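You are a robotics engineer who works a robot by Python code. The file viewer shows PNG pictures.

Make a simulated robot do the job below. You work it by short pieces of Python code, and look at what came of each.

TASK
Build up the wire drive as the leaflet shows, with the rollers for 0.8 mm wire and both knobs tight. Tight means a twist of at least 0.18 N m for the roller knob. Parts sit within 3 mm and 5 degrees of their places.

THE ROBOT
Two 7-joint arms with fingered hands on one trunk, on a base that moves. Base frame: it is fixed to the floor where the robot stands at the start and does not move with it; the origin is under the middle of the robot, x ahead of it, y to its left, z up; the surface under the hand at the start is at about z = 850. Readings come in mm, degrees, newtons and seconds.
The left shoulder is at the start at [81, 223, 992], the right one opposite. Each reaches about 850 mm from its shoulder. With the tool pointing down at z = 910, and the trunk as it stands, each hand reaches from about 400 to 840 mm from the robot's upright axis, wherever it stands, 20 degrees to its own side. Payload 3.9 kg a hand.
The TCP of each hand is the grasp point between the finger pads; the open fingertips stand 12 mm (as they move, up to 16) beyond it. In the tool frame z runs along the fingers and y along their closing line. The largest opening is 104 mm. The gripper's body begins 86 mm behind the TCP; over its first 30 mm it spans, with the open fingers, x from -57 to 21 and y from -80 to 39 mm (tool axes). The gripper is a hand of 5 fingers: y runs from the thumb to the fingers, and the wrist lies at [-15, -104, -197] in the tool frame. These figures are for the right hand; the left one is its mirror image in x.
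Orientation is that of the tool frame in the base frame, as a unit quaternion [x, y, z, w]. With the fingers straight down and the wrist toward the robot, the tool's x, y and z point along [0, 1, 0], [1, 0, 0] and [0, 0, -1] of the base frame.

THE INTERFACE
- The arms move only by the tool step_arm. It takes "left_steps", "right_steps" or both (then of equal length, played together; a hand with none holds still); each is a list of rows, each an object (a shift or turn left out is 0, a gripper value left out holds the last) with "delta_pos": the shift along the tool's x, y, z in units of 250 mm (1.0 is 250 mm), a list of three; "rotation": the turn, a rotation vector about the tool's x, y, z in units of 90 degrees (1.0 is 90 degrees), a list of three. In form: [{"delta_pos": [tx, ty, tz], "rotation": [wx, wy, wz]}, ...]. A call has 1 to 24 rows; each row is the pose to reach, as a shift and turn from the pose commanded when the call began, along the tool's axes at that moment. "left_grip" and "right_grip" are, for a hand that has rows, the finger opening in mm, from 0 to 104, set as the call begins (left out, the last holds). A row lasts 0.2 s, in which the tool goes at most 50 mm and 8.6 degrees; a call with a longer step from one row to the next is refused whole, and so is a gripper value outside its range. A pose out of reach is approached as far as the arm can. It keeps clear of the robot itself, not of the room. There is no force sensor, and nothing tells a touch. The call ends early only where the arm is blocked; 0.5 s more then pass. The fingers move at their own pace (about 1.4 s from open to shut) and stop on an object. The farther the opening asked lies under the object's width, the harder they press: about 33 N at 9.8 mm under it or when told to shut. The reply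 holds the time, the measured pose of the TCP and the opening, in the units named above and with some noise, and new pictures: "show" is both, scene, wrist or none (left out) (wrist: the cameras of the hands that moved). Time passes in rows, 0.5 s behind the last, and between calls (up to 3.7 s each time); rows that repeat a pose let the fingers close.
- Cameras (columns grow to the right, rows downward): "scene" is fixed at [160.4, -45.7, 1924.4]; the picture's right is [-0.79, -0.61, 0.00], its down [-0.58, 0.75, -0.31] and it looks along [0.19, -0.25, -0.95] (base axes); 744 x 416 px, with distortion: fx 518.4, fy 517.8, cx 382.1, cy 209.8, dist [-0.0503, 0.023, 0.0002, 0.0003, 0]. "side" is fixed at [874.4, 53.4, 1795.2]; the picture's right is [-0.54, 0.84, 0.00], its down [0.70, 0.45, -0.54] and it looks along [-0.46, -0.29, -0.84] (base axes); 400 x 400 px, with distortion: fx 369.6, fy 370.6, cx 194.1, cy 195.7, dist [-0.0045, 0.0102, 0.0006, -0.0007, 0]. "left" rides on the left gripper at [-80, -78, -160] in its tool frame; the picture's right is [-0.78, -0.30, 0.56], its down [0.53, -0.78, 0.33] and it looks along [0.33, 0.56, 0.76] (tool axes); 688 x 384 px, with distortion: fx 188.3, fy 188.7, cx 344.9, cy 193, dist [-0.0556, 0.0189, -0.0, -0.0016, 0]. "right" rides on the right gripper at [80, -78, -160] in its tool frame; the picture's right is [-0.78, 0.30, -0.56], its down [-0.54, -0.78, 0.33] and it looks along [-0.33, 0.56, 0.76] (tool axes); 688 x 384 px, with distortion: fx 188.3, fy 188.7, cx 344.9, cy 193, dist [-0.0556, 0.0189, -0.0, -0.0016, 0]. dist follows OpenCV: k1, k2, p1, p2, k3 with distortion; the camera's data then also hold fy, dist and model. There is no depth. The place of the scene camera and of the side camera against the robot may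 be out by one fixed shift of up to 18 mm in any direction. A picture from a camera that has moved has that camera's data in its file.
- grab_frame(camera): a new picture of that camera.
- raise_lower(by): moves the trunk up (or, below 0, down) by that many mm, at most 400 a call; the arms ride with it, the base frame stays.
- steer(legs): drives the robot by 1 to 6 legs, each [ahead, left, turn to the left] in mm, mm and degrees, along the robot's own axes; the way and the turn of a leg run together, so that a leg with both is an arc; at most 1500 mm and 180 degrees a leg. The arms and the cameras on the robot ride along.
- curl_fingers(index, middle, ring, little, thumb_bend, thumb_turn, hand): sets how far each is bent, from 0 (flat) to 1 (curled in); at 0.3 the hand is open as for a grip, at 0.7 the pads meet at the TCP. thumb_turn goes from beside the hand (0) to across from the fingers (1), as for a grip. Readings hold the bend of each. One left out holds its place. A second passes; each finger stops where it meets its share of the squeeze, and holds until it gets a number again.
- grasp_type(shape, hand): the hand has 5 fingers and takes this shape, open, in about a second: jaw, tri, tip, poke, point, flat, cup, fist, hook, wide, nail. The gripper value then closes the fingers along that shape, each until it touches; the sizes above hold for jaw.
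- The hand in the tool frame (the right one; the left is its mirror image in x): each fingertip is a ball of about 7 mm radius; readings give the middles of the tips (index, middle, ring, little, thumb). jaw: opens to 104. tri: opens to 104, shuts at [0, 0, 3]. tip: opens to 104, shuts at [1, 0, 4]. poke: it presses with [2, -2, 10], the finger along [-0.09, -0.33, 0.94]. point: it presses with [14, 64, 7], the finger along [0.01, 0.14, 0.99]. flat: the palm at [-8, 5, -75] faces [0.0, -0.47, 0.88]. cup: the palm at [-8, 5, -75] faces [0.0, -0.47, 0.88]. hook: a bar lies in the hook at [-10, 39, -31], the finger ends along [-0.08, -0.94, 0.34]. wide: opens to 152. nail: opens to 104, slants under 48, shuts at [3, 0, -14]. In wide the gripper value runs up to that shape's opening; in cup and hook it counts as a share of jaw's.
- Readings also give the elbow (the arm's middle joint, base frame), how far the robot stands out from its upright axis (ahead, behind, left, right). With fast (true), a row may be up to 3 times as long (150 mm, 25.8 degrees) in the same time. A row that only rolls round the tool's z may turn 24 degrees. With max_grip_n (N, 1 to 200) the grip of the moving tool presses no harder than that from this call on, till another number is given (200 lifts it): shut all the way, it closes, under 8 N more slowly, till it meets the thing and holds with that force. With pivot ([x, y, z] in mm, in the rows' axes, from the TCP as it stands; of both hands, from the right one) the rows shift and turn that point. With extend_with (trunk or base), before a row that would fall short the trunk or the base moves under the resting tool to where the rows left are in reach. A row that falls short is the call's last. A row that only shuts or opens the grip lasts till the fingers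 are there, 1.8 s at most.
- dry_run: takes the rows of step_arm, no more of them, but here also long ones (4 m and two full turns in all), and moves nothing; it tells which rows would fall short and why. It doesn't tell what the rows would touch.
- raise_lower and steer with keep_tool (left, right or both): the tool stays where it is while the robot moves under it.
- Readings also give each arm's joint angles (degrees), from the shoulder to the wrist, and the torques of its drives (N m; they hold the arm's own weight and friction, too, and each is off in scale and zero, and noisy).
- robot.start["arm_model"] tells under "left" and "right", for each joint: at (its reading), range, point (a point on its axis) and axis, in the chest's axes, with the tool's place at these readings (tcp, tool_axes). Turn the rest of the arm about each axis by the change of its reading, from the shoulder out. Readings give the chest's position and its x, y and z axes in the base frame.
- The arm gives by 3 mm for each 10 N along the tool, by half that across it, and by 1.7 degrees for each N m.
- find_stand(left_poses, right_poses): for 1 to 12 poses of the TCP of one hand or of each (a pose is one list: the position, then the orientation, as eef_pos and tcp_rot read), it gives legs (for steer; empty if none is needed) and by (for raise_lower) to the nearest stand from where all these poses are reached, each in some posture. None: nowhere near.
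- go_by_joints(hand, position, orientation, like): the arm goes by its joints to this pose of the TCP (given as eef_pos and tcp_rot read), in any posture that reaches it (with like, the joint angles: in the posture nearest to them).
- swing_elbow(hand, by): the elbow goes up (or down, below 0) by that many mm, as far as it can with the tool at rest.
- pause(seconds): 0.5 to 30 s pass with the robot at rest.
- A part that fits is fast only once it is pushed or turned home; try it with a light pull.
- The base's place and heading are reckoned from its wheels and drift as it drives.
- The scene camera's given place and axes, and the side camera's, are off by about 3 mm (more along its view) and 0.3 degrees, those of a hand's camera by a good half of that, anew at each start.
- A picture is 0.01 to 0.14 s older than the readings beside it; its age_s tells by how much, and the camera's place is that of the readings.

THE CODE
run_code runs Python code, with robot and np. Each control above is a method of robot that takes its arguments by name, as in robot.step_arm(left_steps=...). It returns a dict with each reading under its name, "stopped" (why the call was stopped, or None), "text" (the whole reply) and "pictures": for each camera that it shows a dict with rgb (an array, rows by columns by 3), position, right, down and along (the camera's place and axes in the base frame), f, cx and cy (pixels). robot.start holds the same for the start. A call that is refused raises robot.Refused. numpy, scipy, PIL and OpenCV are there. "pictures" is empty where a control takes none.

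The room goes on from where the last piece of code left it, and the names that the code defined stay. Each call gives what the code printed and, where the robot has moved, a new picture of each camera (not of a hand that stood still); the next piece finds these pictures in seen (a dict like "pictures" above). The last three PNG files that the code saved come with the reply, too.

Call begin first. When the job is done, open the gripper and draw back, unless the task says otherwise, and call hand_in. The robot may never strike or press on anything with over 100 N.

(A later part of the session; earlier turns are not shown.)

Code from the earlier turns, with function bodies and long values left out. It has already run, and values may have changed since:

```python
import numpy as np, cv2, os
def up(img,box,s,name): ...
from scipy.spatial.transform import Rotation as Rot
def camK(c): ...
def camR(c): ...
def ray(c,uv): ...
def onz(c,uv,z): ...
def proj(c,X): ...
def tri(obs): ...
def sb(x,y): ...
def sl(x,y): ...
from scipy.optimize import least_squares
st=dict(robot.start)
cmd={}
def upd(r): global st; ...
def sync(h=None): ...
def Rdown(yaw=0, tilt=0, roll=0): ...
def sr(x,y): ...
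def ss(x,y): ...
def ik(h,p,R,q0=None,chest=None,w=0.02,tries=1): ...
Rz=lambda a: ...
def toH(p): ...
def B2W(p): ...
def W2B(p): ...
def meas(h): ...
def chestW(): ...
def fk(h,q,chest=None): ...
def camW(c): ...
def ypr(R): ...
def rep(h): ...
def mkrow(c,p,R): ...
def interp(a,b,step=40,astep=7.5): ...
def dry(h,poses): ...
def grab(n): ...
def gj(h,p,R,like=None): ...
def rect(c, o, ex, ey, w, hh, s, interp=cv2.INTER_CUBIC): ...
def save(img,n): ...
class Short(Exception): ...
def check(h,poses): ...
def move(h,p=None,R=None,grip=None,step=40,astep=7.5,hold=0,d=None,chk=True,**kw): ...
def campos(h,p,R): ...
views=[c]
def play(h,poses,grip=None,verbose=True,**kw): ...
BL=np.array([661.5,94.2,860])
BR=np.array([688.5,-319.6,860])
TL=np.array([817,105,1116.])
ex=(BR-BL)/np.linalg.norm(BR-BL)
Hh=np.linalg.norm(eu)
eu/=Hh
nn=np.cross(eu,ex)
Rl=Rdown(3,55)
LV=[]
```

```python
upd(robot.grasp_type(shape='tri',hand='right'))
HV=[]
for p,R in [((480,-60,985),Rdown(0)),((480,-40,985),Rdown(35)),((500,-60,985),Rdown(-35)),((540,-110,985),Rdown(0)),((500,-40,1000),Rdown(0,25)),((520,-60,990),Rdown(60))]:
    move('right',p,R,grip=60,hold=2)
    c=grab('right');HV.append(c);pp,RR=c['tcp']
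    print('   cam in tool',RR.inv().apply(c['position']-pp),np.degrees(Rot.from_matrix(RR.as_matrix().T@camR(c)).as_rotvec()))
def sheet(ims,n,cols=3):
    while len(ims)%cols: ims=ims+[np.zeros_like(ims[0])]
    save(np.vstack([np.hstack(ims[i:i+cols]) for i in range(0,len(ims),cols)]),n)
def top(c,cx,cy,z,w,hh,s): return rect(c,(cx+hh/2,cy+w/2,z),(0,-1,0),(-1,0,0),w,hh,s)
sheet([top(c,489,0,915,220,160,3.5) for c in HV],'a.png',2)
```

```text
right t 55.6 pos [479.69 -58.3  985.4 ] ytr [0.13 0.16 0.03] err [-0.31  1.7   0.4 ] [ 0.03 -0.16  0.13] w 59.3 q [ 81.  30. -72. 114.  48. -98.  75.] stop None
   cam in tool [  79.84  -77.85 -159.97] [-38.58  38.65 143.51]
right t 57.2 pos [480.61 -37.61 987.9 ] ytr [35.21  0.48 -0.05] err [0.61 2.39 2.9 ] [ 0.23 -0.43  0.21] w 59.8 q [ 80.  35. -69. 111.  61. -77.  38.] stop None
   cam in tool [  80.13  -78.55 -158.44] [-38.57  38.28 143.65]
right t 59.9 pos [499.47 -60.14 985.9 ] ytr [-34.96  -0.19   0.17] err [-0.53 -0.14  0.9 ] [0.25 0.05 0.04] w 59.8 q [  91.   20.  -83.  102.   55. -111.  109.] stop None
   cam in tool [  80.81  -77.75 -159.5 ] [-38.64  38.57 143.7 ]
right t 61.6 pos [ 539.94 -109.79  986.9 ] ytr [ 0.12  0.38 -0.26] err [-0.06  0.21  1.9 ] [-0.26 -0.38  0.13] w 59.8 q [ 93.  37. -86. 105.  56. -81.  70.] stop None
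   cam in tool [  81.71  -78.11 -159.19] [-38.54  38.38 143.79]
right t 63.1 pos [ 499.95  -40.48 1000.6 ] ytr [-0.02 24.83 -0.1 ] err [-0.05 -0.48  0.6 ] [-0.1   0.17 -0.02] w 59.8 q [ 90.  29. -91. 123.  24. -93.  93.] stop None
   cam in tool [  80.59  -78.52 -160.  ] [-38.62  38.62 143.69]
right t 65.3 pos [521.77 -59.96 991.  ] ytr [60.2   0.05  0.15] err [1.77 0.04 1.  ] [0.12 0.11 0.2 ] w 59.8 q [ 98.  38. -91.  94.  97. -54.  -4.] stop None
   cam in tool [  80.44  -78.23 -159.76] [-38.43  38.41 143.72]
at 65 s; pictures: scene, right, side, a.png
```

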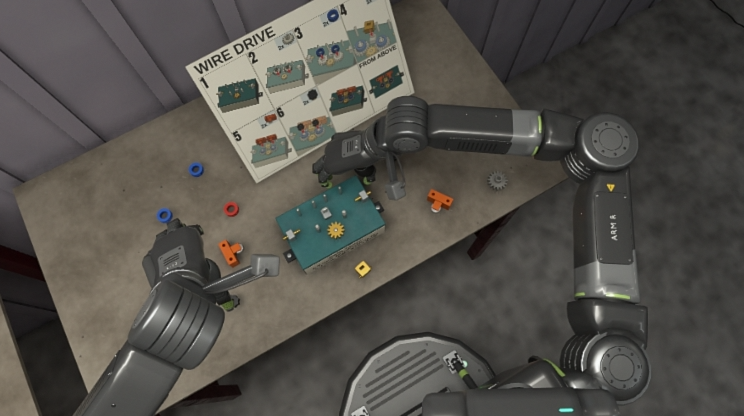

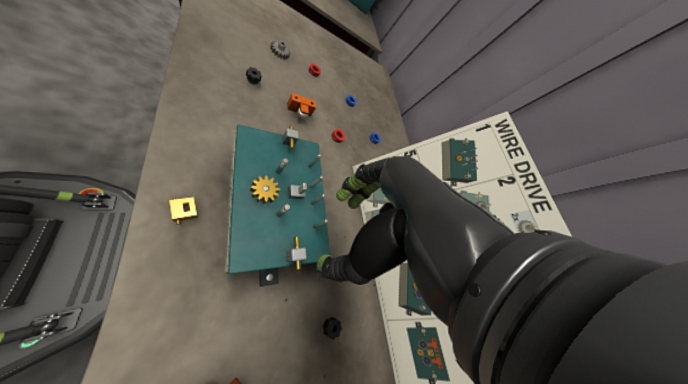

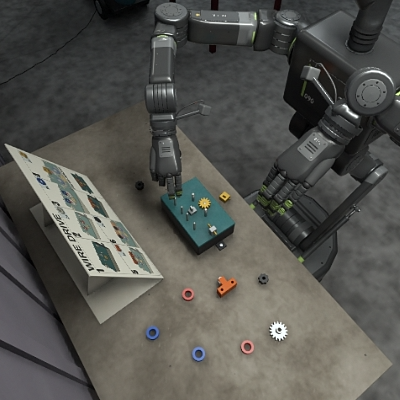

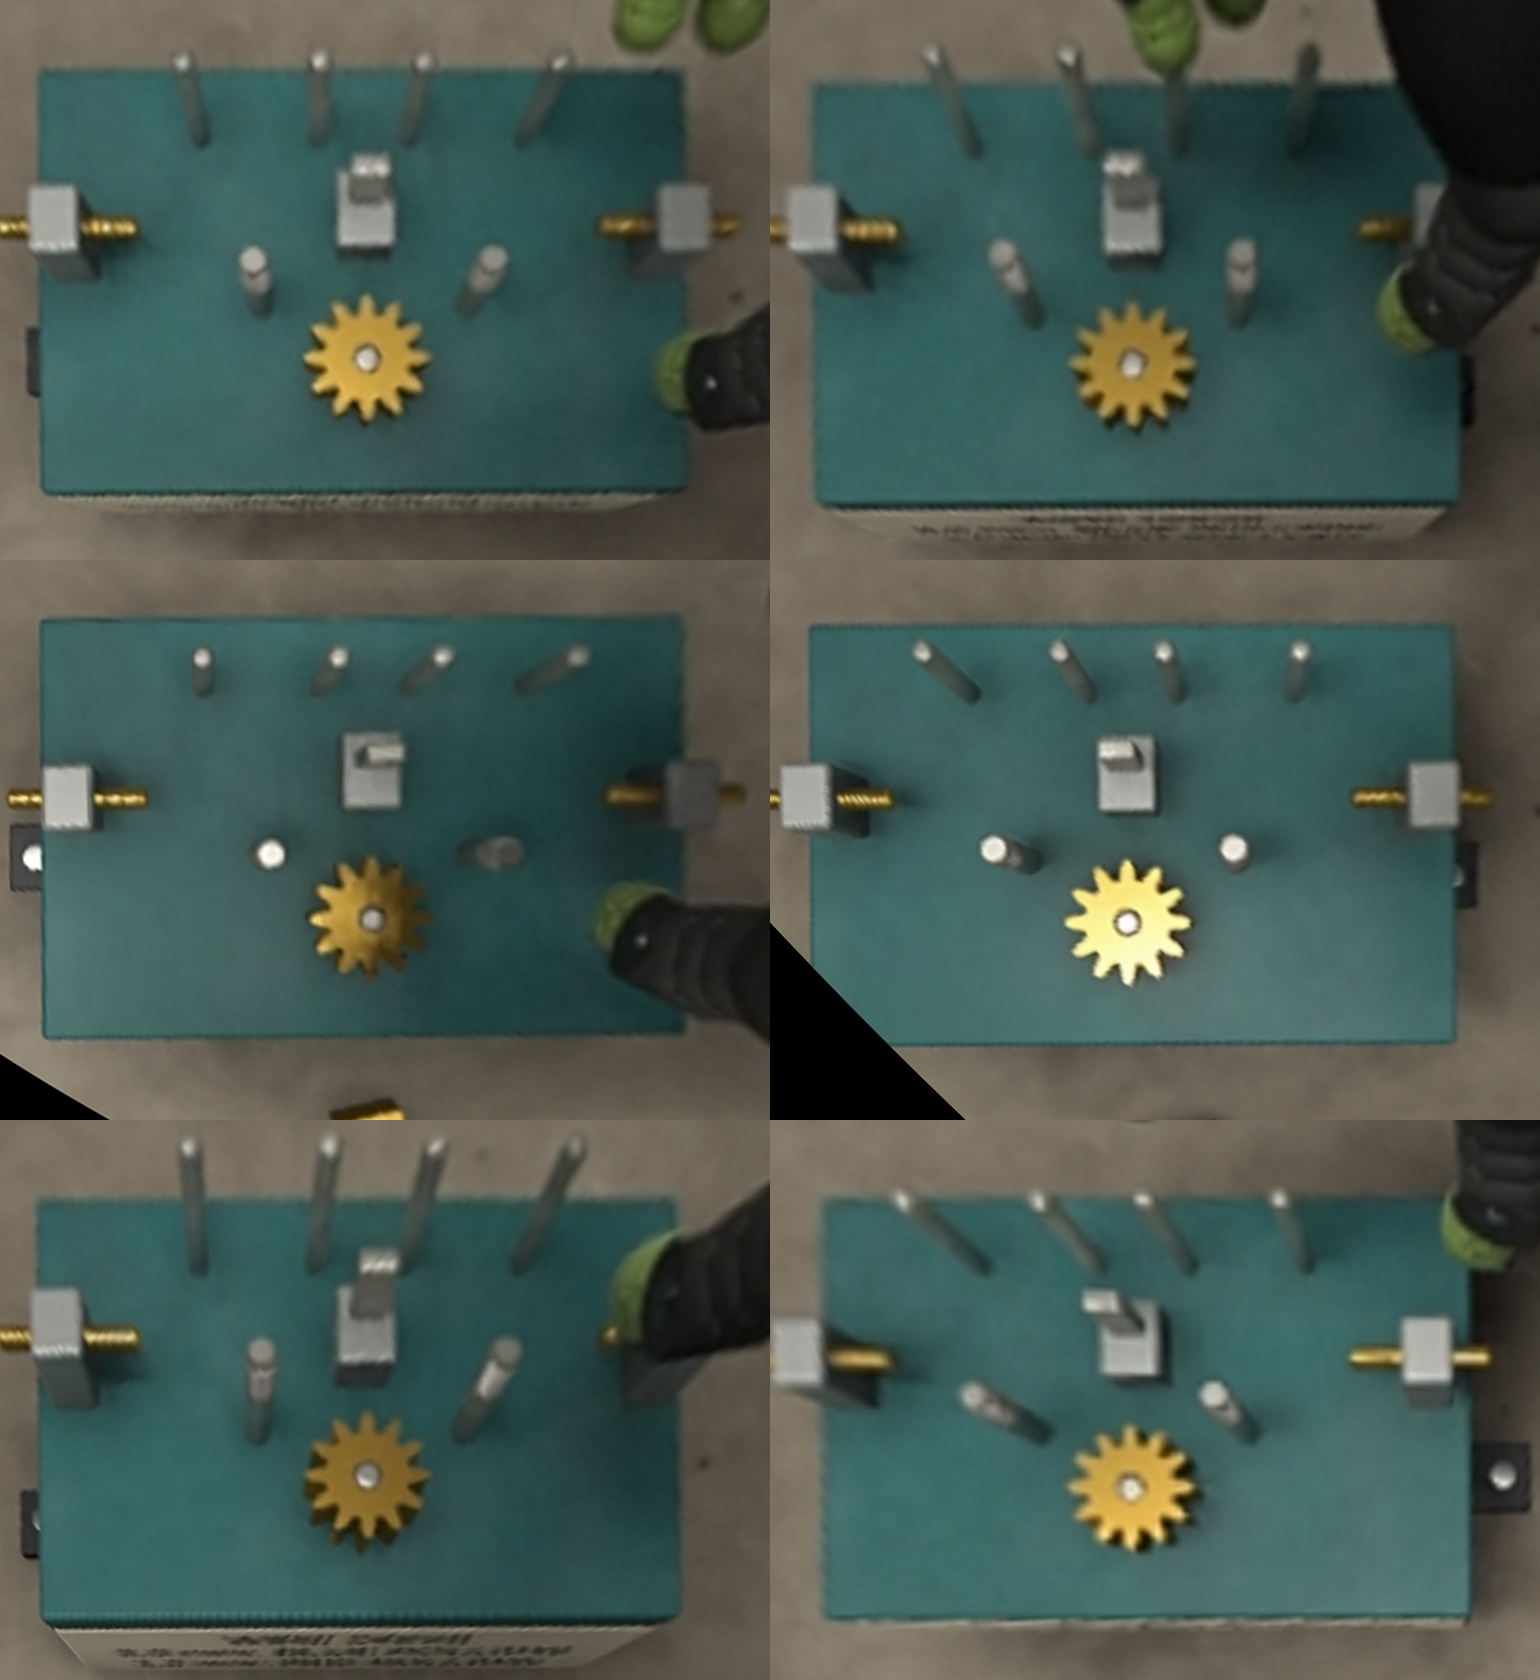

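```python
from scipy.ndimage import map_coordinates,gaussian_filter1d
def lin(rgb): return (rgb.astype(np.float32)/255)
def edge_meas(c,ch,X,T,Nout,rng=4,minc=0.02):
    # X points, T tangents, Nout outward 3D direction; ch is high inside. returns uv on edge, normals, strength
    uv=proj(c,X);t=proj(c,X+T*.5)-uv;t/=np.linalg.norm(t,axis=1)[:,None]
    n=np.c_[-t[:,1],t[:,0]];sg=np.sign(((proj(c,X+Nout*.5)-uv)*n).sum(1));n*=sg[:,None]
    s=np.arange(-rng-1,rng+1.01,.25)
    prof=0
    for o in(-.7,0,.7):
        pp=uv[:,None]+n[:,None]*s[None,:,None]+t[:,None]*o
        prof=prof+map_coordinates(ch,[pp[...,1],pp[...,0]],order=1,mode='nearest')/3
    g=-gaussian_filter1d(prof,2,axis=1,order=1)*4
    g[:,:4]=-1;g[:,-4:]=-1
    i=g.argmax(1).clip(1,len(s)-2);a=np.arange(len(i))
    y0,y1,y2=g[a,i-1],g[a,i],g[a,i+1];den=y0-2*y1+y2
    d=np.where(den<-1e-9,.5*(y0-y2)/np.minimum(den,-1e-9),0)
    off=s[i]+d*.25
    H,Wd=ch.shape
    ok=(y1>minc)&(y0>-1)&(y2>-1)&(uv[:,0]>5)&(uv[:,0]<Wd-6)&(uv[:,1]>5)&(uv[:,1]<H-6)
    return uv+n*off[:,None],n,ok,y1
def corrected(c,he):
    # he: 3 shifts + 3 turns (deg) in camera axes
    c2=dict(c);R=camR(c);c2['position']=c['position']+R@he[:3]
    R2=R@Rot.from_rotvec(np.radians(he[3:6])).as_matrix()
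    c2['right'],c2['down'],c2['along']=R2.T
    return c2
def shifted(c,dp):
    c2=dict(c);c2['position']=c['position']+dp[:3]
    R2=Rot.from_rotvec(np.radians(dp[3:6])).as_matrix()@camR(c)
    c2['right'],c2['down'],c2['along']=R2.T
    return c2
def plate_pts(G,loc):
    # G: cx,cy,z,yaw,D,W ; loc in [-1,1]^2
    return Rz(G[3]).apply(np.c_[loc[:,0]*G[4]/2,loc[:,1]*G[5]/2,np.zeros(len(loc))])+G[:3]
def plate_meas(c,G,rng=4):
    im=lin(c['rgb']);ch=(im[...,1]+im[...,2])/2-im[...,0];out=[]
    u=np.linspace(-.95,.95,60)
    for nv in[(1,0),(-1,0),(0,1),(0,-1)]:
        loc=np.c_[np.full(60,nv[0]),u] if nv[0] else np.c_[u,np.full(60,nv[1])]
        X=plate_pts(G,loc);N=Rz(G[3]).apply([nv[0],nv[1],0]);T=np.cross(N,[0,0,1])
        vis=(c['position']-X[0])@N>0
        uv,n,ok,sg=edge_meas(c,ch,X,T,N,rng,0.025)
        if vis:
            wpx=np.abs(((proj(c,X-[0,0,5])-proj(c,X))*n).sum(1))
            uv,n,ok,sg=edge_meas(c,im[...,1],X,T,N,min(rng,2),0.025);ok&=wpx>2.2
        # inside must be teal
        q=uv-n*2.5;ok&=map_coordinates(ch,[q[:,1],q[:,0]],order=1)>0.08
        out.append(np.c_[loc,uv,n][ok])
    return np.vstack(out)
def plate_res(c,G,M): return ((proj(c,plate_pts(G,M[:,:2]))-M[:,2:4])*M[:,4:6]).sum(1)
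G=np.array([489.5,5.5,915,0.3,120,184.])
he=np.zeros(6);dps=np.zeros((len(HV),6))
for it in range(3):
    Ms=[plate_meas(shifted(corrected(c,he),d),G,4 if it==0 else 2) for c,d in zip(HV,dps)]
    def f(x):
        r=[plate_res(shifted(corrected(c,x[6:12]),x[12+6*i:18+6*i]),x[:6],Ms[i])/.3 for i,c in enumerate(HV)]
        return np.concatenate(r+[x[6:12]/[2,2,2,.2,.2,.2],(x[12:].reshape(-1,6)/[.5,.5,.5,.1,.1,.1]).ravel()])
    s=least_squares(f,np.r_[G,he,dps.ravel()],loss='soft_l1');G,he,dps=s.x[:6],s.x[6:12],s.x[12:].reshape(-1,6)
    print(G,he,[len(m) for m in Ms],np.median(np.abs(s.fun))*.3)
print(dps)
```

```text
[490.34   2.37 908.9    0.58 123.07 188.52] [ 1.27  1.84  1.2   0.03  0.22 -0.41] [131, 109, 190, 198, 129, 97] 0.06596038033789664
[490.56   2.   908.61   0.57 123.34 188.94] [ 1.65  1.83  1.3   0.01  0.2  -0.4 ] [132, 110, 197, 198, 160, 142] 0.06656726965498894
[490.57   2.02 908.59   0.57 123.36 188.97] [ 1.64  1.81  1.28  0.01  0.2  -0.4 ] [132, 110, 197, 198, 160, 141] 0.0654480404554837
[[-0.01  0.11 -0.52 -0.04 -0.01  0.  ]
 [ 0.29 -0.06 -0.07 -0.11 -0.01 -0.06]
 [-0.13  0.31  0.57 -0.02 -0.09 -0.04]
 [ 0.02 -1.16  0.48  0.04  0.02  0.09]
 [ 0.05  0.06  0.1  -0.04 -0.04  0.02]
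 [-0.21  0.09 -0.63 -0.04  0.04  0.01]]
at 65 s; pictures: none, as the robot has not moved
```

```python
for p,R in [((470,-30,1000),Rdown(20,40)),((440,-150,985),Rdown(10,0))]:
    move('right',p,R,hold=2);HV.append(grab('right'))
move('right',(430,-300,1020),Rdown(0))
upd(robot.grasp_type(shape='tri',hand='left'))
move('left',(480,150,1060),Rdown(0),grip=60)
HL=[]
for p,R in [((480,60,985),Rdown(0)),((480,40,985),Rdown(-35)),((500,60,985),Rdown(35)),((540,110,985),Rdown(0)),((500,40,1000),Rdown(0,25)),((520,60,990),Rdown(-45)),((470,30,1000),Rdown(-20,40)),((440,150,985),Rdown(-10,0))]:
    try:
        move('left',p,R,hold=2);HL.append(grab('left'))
    except Short as e: print(e)
sheet([top(c,490,2,909,220,160,3.5) for c in HL[:6]],'a.png',2)
```

```text
right t 67.4 pos [ 469.98  -30.4  1002.5 ] ytr [20.07 39.97  0.03] err [-0.02 -0.4   2.5 ] [0.02 0.04 0.07] w 59.8 q [ 73.  42. -86. 134.  -2. -74.  82.] stop None
right t 69.6 pos [ 439.74 -149.05  986.6 ] ytr [9.96 0.32 0.03] err [-0.26  0.95  1.6 ] [ 0.09 -0.31 -0.04] w 59.8 q [ 88.  53. -79. 128.  58. -82.  65.] stop None
right t 70.9 pos [ 428.75 -299.36 1021.  ] ytr [ 0.12  0.1  -0.06] err [-1.25  0.64  1.  ] [-0.06 -0.1   0.13] w 59.8 q [ 88.  77. -72. 127.  68. -78.  51.] stop None
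left t 73.9 pos [ 482.37  150.21 1059.6 ] ytr [ 0.03  0.13 -0.22] err [ 2.37  0.21 -0.4 ] [-0.22 -0.13  0.03] w 60.3 q [ 112.   44.  -96.  115. -109.   79. -106.] stop None
left t 75.2 pos [480.05  60.2  985.9 ] ytr [ 0.13 -0.03 -0.25] err [0.05 0.2  0.9 ] [-0.25  0.03  0.13] w 60.4 q [ 104.   29.  -99.  112. -119.   79.  -92.] stop None
left t 76.6 pos [480.78  40.5  985.1 ] ytr [-35.18   0.14   0.08] err [0.78 0.5  0.1 ] [-0.02 -0.16 -0.18] w 60.4 q [ 102.   34.  -98.  109. -110.   57. -132.] stop None
left t 79.1 pos [500.47  61.01 985.1 ] ytr [35.21 -0.16  0.02] err [0.47 1.01 0.1 ] [-0.08  0.14  0.21] w 60.4 q [ 105.   17. -100.   99. -113.   98.  -65.] stop None
left t 80.7 pos [541.51 110.37 987.2 ] ytr [-0.13  0.22  0.13] err [1.51 0.37 2.2 ] [ 0.13 -0.22 -0.13] w 60.4 q [ 105.   34. -101.  103. -117.   71. -105.] stop None
left t 82.2 pos [502.01  37.75 999.5 ] ytr [-0.   25.14 -0.04] err [ 2.01 -2.25 -0.5 ] [-0.04 -0.14 -0.  ] w 60.4 q [ 103.   25. -105.  121. -150.   87.  -76.] stop None
left t 84.0 pos [521.57  61.23 990.4 ] ytr [-44.86  -0.09   0.14] err [1.57 1.23 0.4 ] [ 0.16 -0.03  0.14] w 60.4 q [ 109.   34. -106.   98.  -91.   46. -158.] stop None
dry: left hand would fall short: row 1 (row 1: joint 5 at its end (1 is at the shoulder); short by 14.0 mm and 11.0 degrees; another posture of the arm reaches the last pose; with extend_with the robot looks for a place from which the rows are in reach)
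left t 86.3 pos [440.88 150.7  983.5 ] ytr [-9.8   0.26 -0.01] err [ 0.88  0.7  -1.5 ] [-0.05 -0.25  0.2 ] w 60.4 q [ 117.   48. -114.  126. -117.   64. -103.] stop None
at 86 s; pictures: scene, right, left, side, a.png
```

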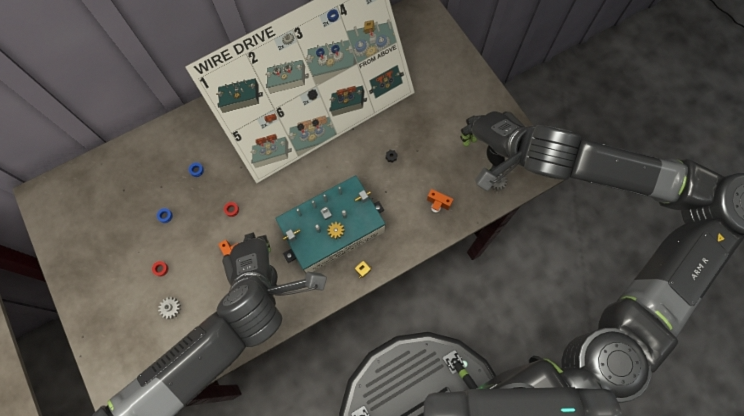

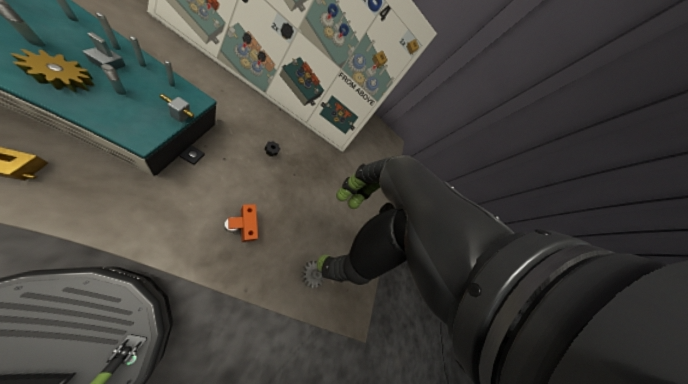

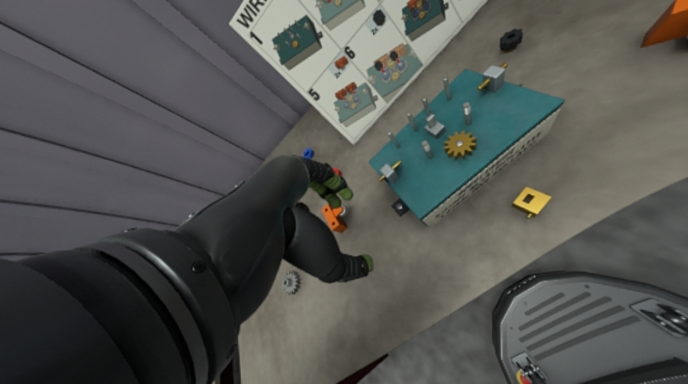

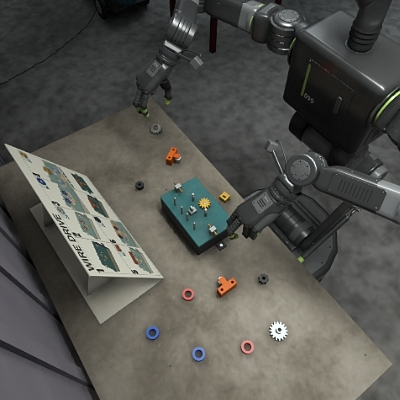

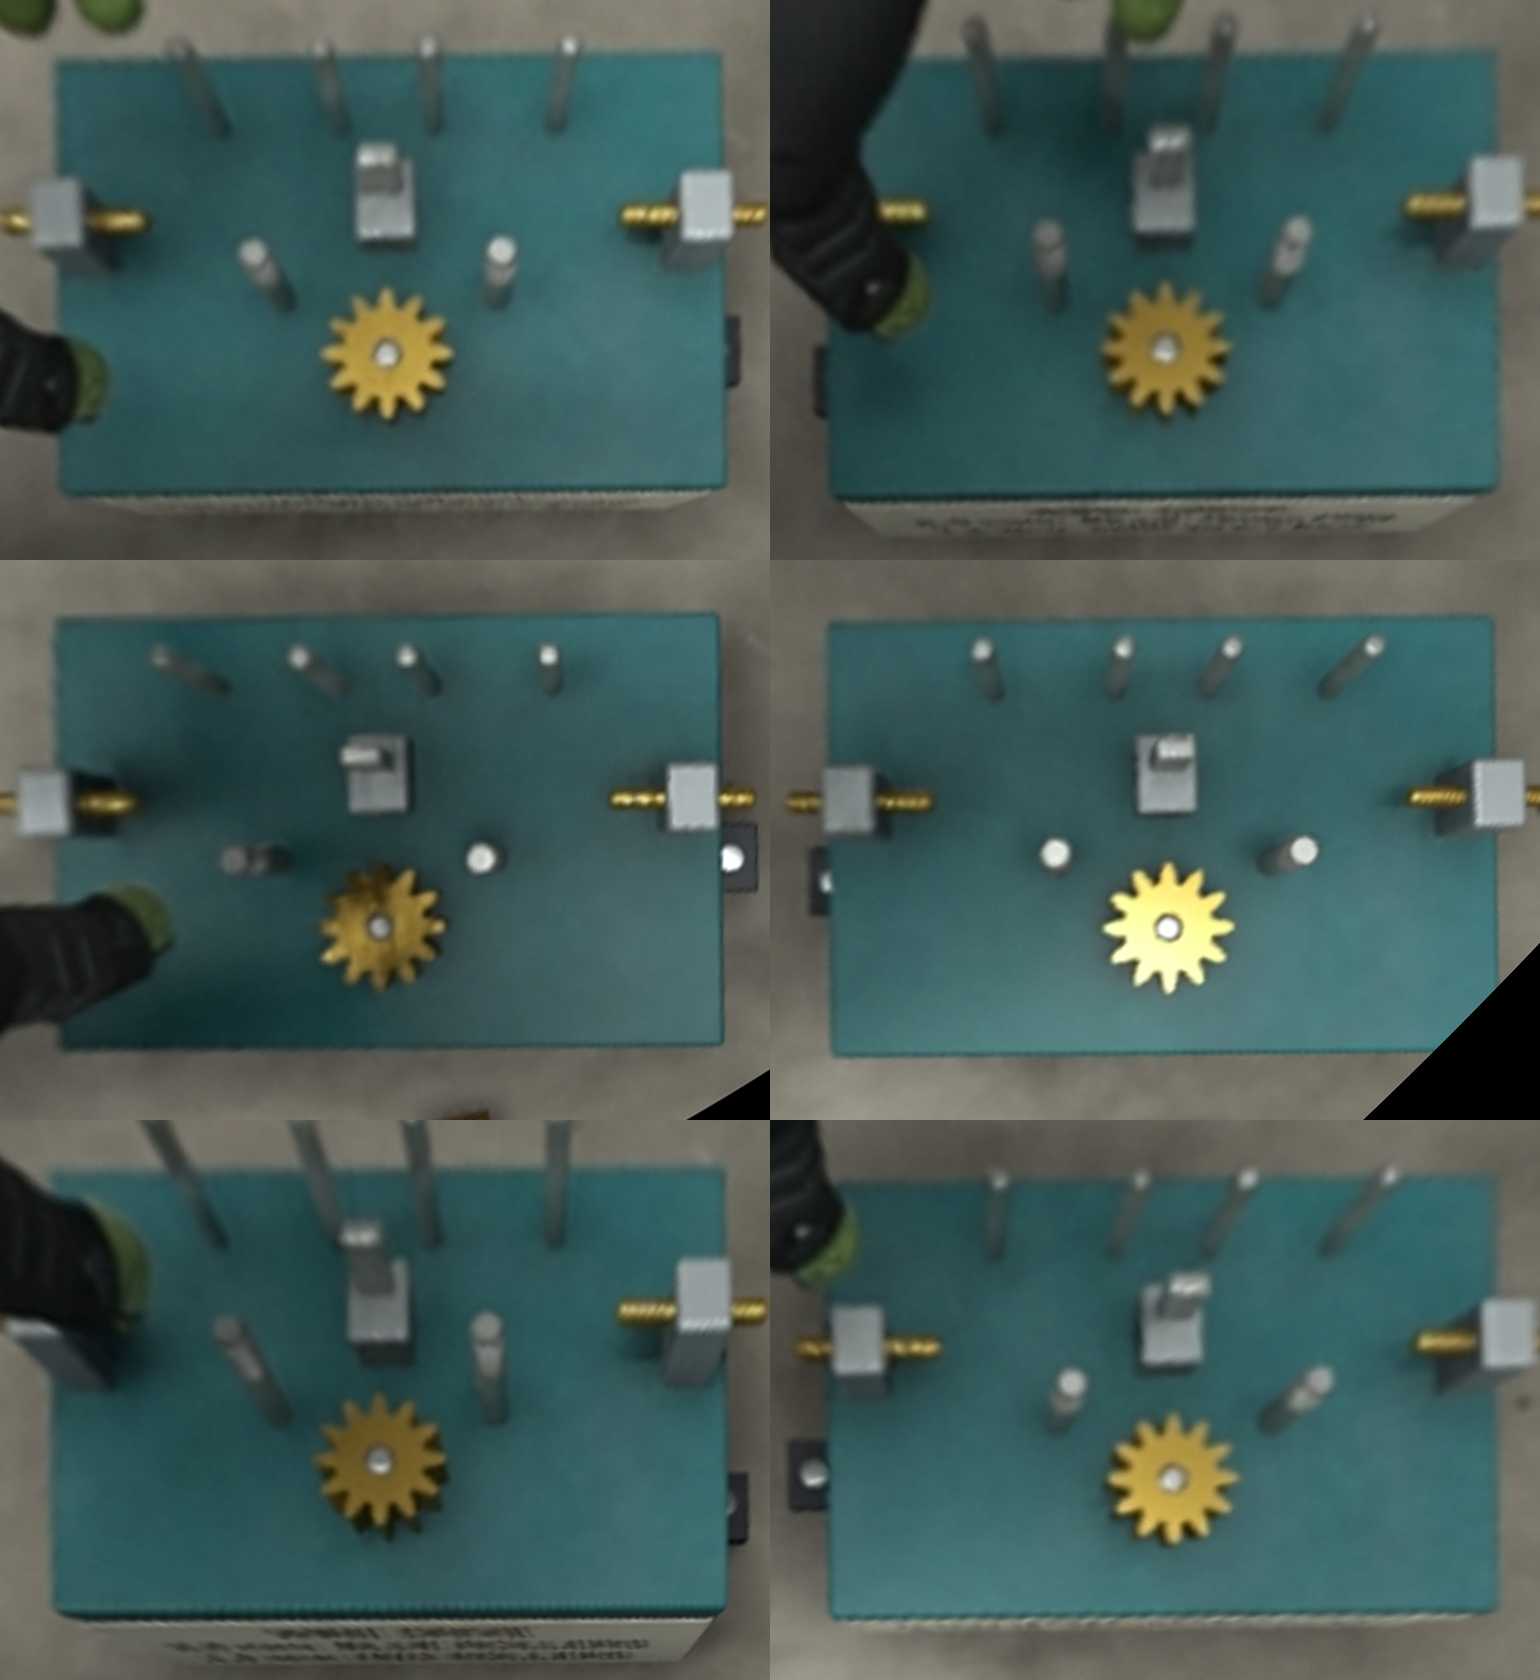

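```python
AV=HV+[views[0]]+HL
HE={'right':he.copy(),'left':np.zeros(6)};dps=np.zeros((len(AV),6))
def cc_(c,x,i): return shifted(corrected(c,x[6:12] if c['hand']=='right' else x[12:18]),x[18+6*i:24+6*i])
x=np.r_[G,HE['right'],HE['left'],dps.ravel()]
for it in range(3):
    Ms=[plate_meas(cc_(c,x,i),x[:6],4 if it==0 else 2) for i,c in enumerate(AV)]
    def f(x):
        r=[plate_res(cc_(c,x,i),x[:6],Ms[i])/.35 for i,c in enumerate(AV)]
        return np.concatenate(r+[x[6:18]/([2,2,2,.25,.25,.25]*2),(x[18:].reshape(-1,6)/[.5,.5,.5,.08,.08,.08]).ravel()])
    s=least_squares(f,x,loss='soft_l1');x=s.x
    print(x[:6],x[6:12],x[12:18],[len(m) for m in Ms],np.median(np.abs(s.fun))*.35)
print(x[18:].reshape(-1,6))
cov=np.linalg.inv(s.jac.T@s.jac);print(np.sqrt(np.diag(cov))[:18])
G=x[:6].copy();HE={'right':x[6:12].copy(),'left':x[12:18].copy()}
AC=[cc_(c,x,i) for i,c in enumerate(AV)]
# housing frame
RH=Rz(G[3])
def H2W(p):return RH.apply(np.array(p,float))+G[:3]
def W2H(p):return RH.inv().apply(np.array(p,float)-G[:3])
def htop(c,cx,cy,z,w,hh,s): return rect(c,H2W((cx+hh/2,cy+w/2,z)),RH.apply((0,-1,0)),RH.apply((-1,0,0)),w,hh,s)
def blend(cs,*a): 
    ims=np.array([htop(c,*a) for c in cs]).astype(float);return np.median(ims,0).astype(np.uint8)
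use=[AC[i] for i in (0,1,2,3,4,5,7,9,10,11,12,13,14,15)]
sheet([blend(use,10,0,z,130,100,4) for z in (0,8,11,14,24,28,32,35,38)],'a.png',3)
```

```text
[490.48   2.19 908.28   0.48 123.64 189.49] [ 1.59  1.49  0.83 -0.08  0.19 -0.33] [ 0.13  2.43  1.8   0.05 -0.01  0.1 ] [132, 112, 198, 199, 161, 142, 160, 145, 160, 134, 116, 201, 183, 148, 136, 150] 0.07316532901521544
[490.46   2.19 908.21   0.48 123.7  189.61] [ 1.65  1.49  0.78 -0.08  0.18 -0.34] [ 0.16  2.55  1.73  0.07 -0.02  0.09] [132, 110, 197, 198, 159, 141, 157, 146, 160, 135, 115, 200, 203, 162, 134, 150] 0.07240705430651248
[490.46   2.19 908.2    0.48 123.7  189.61] [ 1.65  1.49  0.79 -0.08  0.18 -0.34] [ 0.15  2.55  1.74  0.07 -0.02  0.09] [132, 110, 197, 198, 159, 140, 157, 146, 160, 135, 115, 200, 203, 162, 134, 150] 0.07236072887345402
[[-0.08  0.01 -0.48 -0.04 -0.    0.02]
 [ 0.27 -0.18 -0.07 -0.07 -0.01 -0.03]
 [-0.07  0.26  0.46 -0.05 -0.06 -0.03]
 [ 0.02 -1.38  0.38  0.02  0.01  0.1 ]
 [ 0.02 -0.02  0.14 -0.06 -0.03  0.02]
 [-0.28  0.03 -0.58 -0.02  0.03  0.01]
 [-0.23 -0.29 -0.39 -0.03  0.1  -0.  ]
 [ 0.25  0.24  0.9   0.04 -0.13 -0.09]
 [ 0.73  0.5   0.04  0.02  0.09  0.04]
 [-0.17  0.14  0.23  0.01 -0.02 -0.07]
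 [ 0.07 -0.16 -0.97  0.06  0.03 -0.11]
 [-0.04  0.31  1.03  0.03 -0.05  0.06]
 [ 0.46  0.08  0.18  0.02 -0.06  0.01]
 [-0.01  0.04 -1.65 -0.08  0.07  0.09]
 [-0.1  -0.37 -0.58 -0.    0.   -0.03]
 [-0.69  0.01  0.43 -0.02  0.01  0.  ]]
[0.37 0.4  0.73 0.11 0.38 0.57 0.63 0.5  0.71 0.08 0.07 0.08 0.61 0.58 0.72 0.09 0.08 0.09]
at 86 s; pictures: a.png
```

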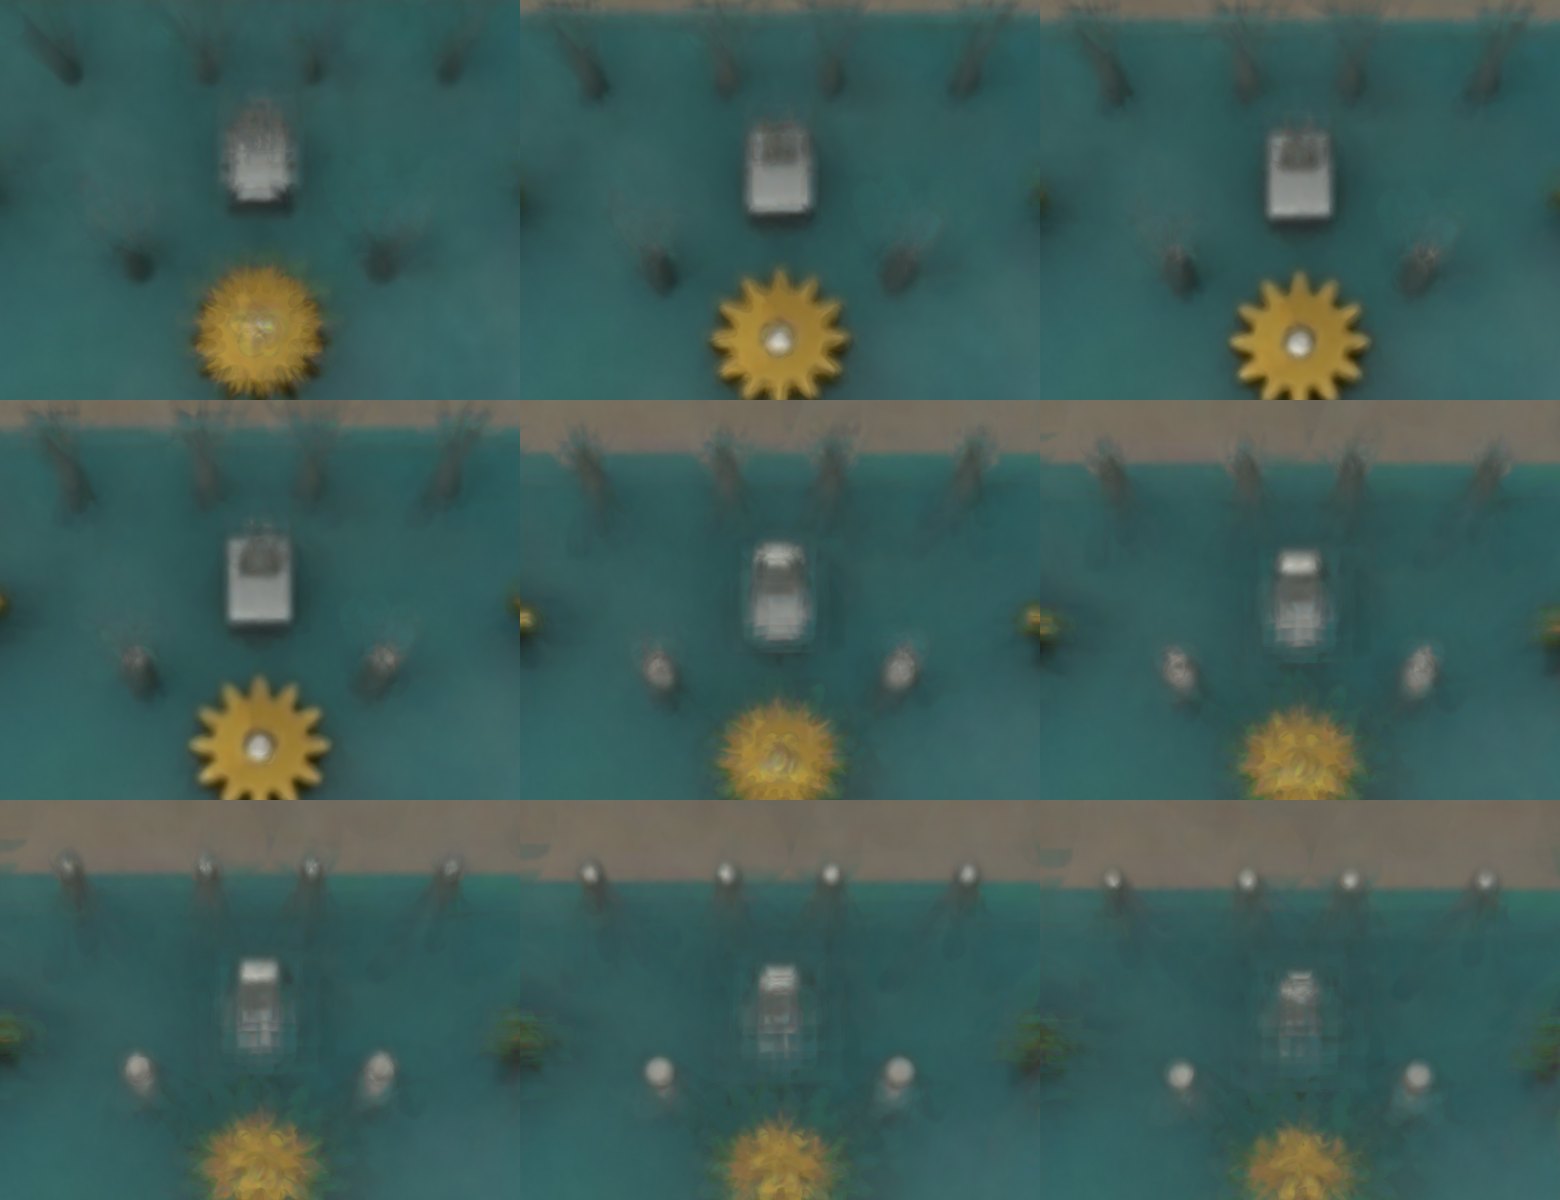

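```python
def hfront(c,x,cy,z0,w,hh,s): return rect(c,H2W((x,cy+w/2,z0+hh)),RH.apply((0,-1,0)),(0,0,-1),w,hh,s)
def grid(im,s,x0,y0,step=10,col=(255,255,0)):
    # picture's columns run to lower values from x0, rows from y0
    im=np.ascontiguousarray(im).copy();H,W=im.shape[:2]
    for v in np.arange(np.floor(x0/step)*step,x0-W/s,-step):
        u=int(round((x0-v)*s-.5));cv2.line(im,(u,0),(u,8),col,1);cv2.putText(im,'%d'%v,(u-10,22),0,.4,col,1)
    for v in np.arange(np.floor(y0/step)*step,y0-H/s,-step):
        u=int(round((y0-v)*s-.5));cv2.line(im,(0,u),(8,u),col,1);cv2.putText(im,'%d'%v,(10,u+4),0,.4,col,1)
        for vv in np.arange(np.floor(x0/step)*step,x0-W/s,-step):
            w=int(round((x0-vv)*s-.5))
            if 0<=u<H and 0<=w<W: im[u,w]=col
    return im
ims=[grid(hfront(AC[i],x,0,-5,110,50,7),7,55,45) for x in(-8,21,41.7) for i in (6,8)]
sheet(ims,'a.png',2)
sheet([grid(blend(use,cx,0,z,110,40,7),7,55,cx+20) for cx,z in[(-8,36.5),(42,36.5),(20,29.5),(18,12.5),(-26,11),(-26,12.5)]],'b.png',2)
```

```text
at 86 s; pictures: a.png, b.png
```

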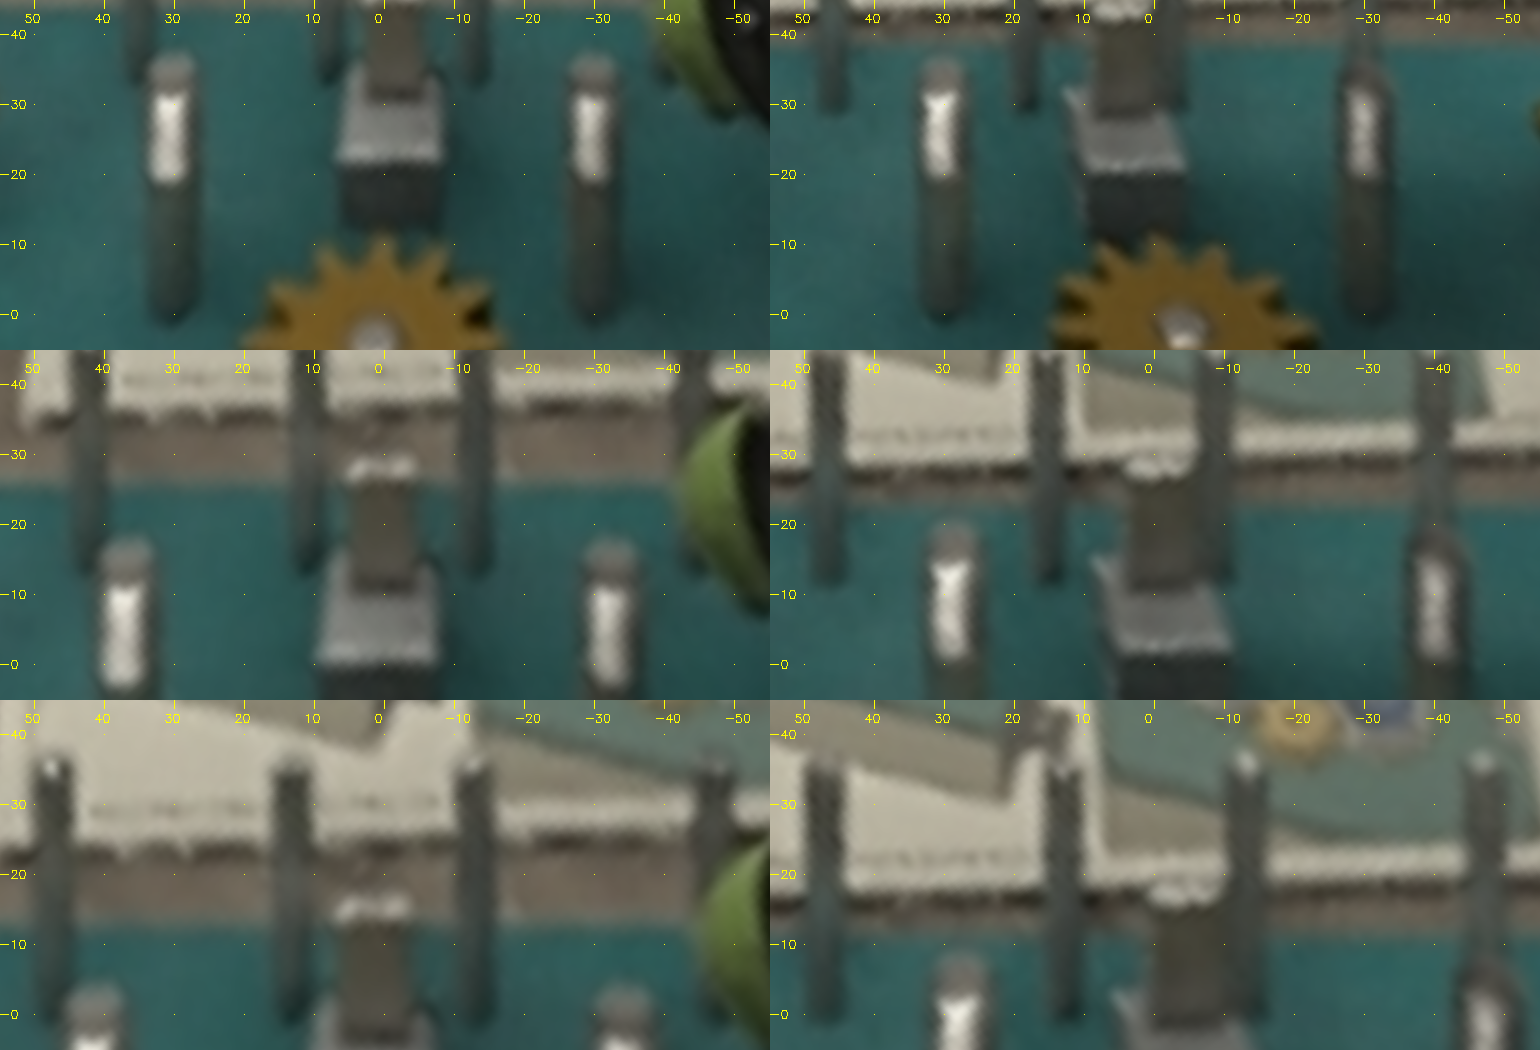

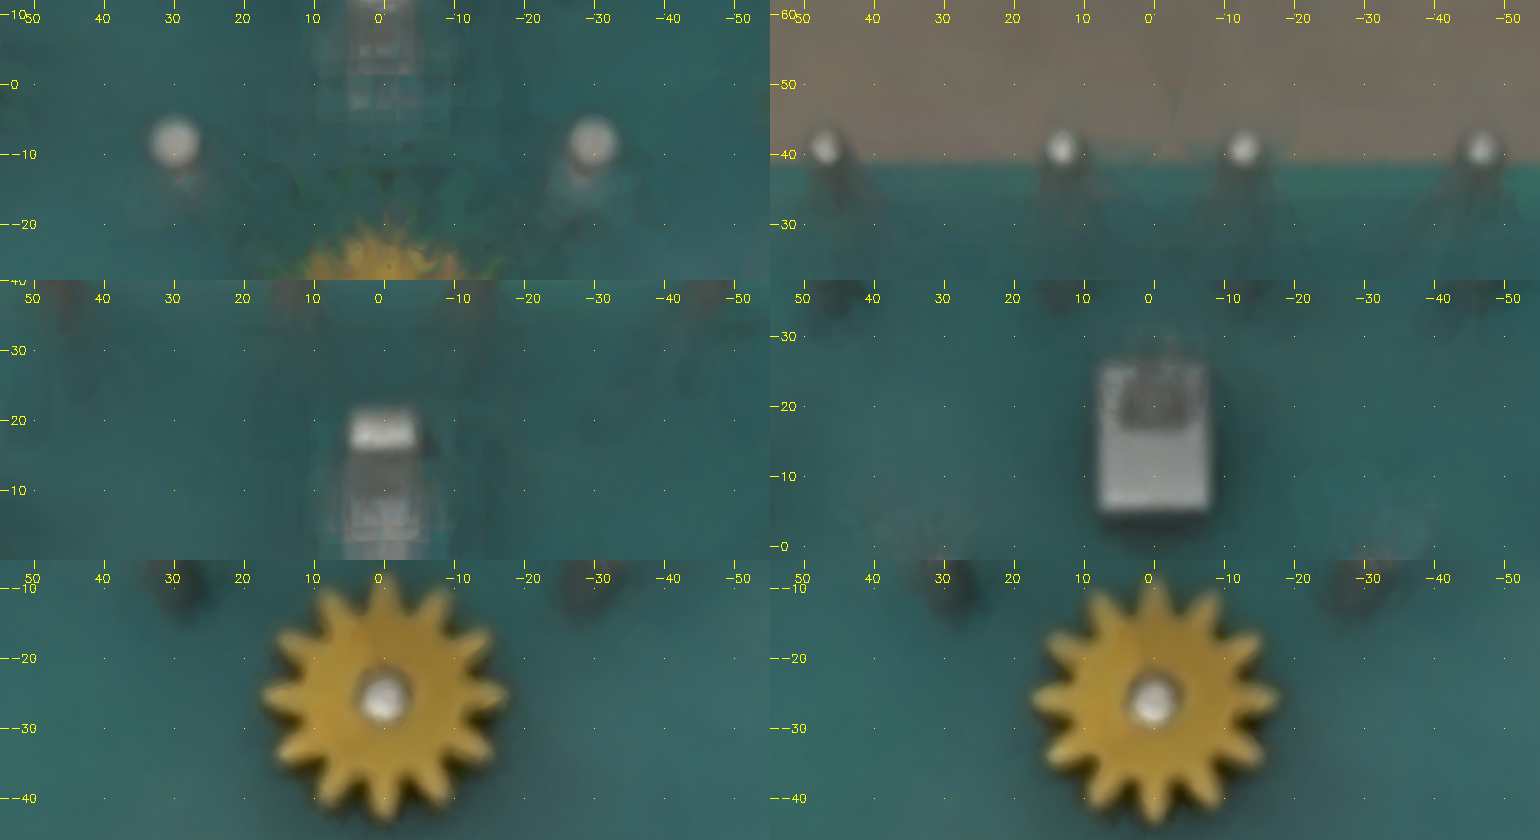

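```python
def loc(c,useplate=True,verbose=False):
    c0=corrected(c,HE[c['hand']]);d=np.zeros(6);n=0
    if useplate:
        for it in range(3):
            M=plate_meas(shifted(c0,d),G,3 if it==0 else 2);n=len(M)
            if n<25: d=np.zeros(6);break
            s=least_squares(lambda d:np.r_[plate_res(shifted(c0,d),G,M)/.35,d/[.6,.6,.7,.08,.08,.08]],d,loss='soft_l1');d=s.x
    if verbose:print('loc',n,d)
    c2=shifted(c0,d);c2['d']=d;c2['n']=n;return c2
def look(h,useplate=True,verbose=False): return loc(grab(h),useplate,verbose)
ZT=850.
PV=[]
for p,R in [((410,-400,930),Rdown(0)),((430,-370,930),Rdown(-35)),((420,-360,940),Rdown(30)),((450,-290,940),Rdown(0)),((480,-260,940),Rdown(35)),((560,-240,945),Rdown(0)),((560,-230,950),Rdown(15,40))]:
    try:
        move('right',p,R,hold=1);PV.append(look('right',False))
    except Short as e: print(e)
sheet([grid(top(c,405,-365,860,70,70,7),7,-330,440) for c in PV[:5]],'a.png',3)
sheet([grid(top(c,435,-236,880,70,70,7),7,-201,470) for c in PV[:6]],'b.png',3)
sheet([grid(top(c,568,-187,870,70,70,7),7,-152,603) for c in PV[1:7]],'c.png',3)
```

```text
right t 87.8 pos [ 411.29 -400.66  928.2 ] ytr [ 0.13 -0.    0.  ] err [ 1.29 -0.66 -1.8 ] [0.   0.   0.13] w 59.8 q [ 78.  93. -82. 122.  65. -53.  38.] stop None
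right t 90.1 pos [ 431.1  -368.87  931.  ] ytr [-34.93   0.06   0.22] err [1.1  1.13 1.  ] [ 0.14 -0.18  0.07] w 59.8 q [ 84.  78. -85. 126.  49. -84.  86.] stop None
right t 92.4 pos [ 421.16 -359.65  940.8 ] ytr [30.17  0.32 -0.02] err [1.16 0.35 0.8 ] [ 0.14 -0.29  0.17] w 59.8 q [ 82.  89. -81. 115.  91. -50.  -4.] stop None
right t 93.9 pos [ 449.59 -288.76  941.3 ] ytr [-0.13 -0.    0.  ] err [-0.41  1.24  1.3 ] [-0.    0.   -0.13] w 59.8 q [ 84.  74. -83. 125.  56. -68.  58.] stop None
right t 95.6 pos [ 479.03 -257.77  940.9 ] ytr [34.96 -0.09 -0.07] err [-0.97  2.23  0.9 ] [-0.11  0.03 -0.04] w 59.8 q [ 83.  69. -81. 111.  81. -54.   9.] stop None
right t 97.2 pos [ 560.84 -239.03  945.3 ] ytr [ 0.13 -0.    0.  ] err [0.84 0.97 0.3 ] [-0.   -0.    0.13] w 59.8 q [ 89.  54. -86. 102.  58. -67.  54.] stop None
right t 98.8 pos [ 561.29 -229.33  952.3 ] ytr [15.09 40.02  0.12] err [1.29 0.67 2.3 ] [0.12 0.01 0.09] w 59.8 q [ 62.  68. -76. 117.  -6. -34.  85.] stop None
at 99 s; pictures: scene, right, side, a.png, b.png, c.png
```

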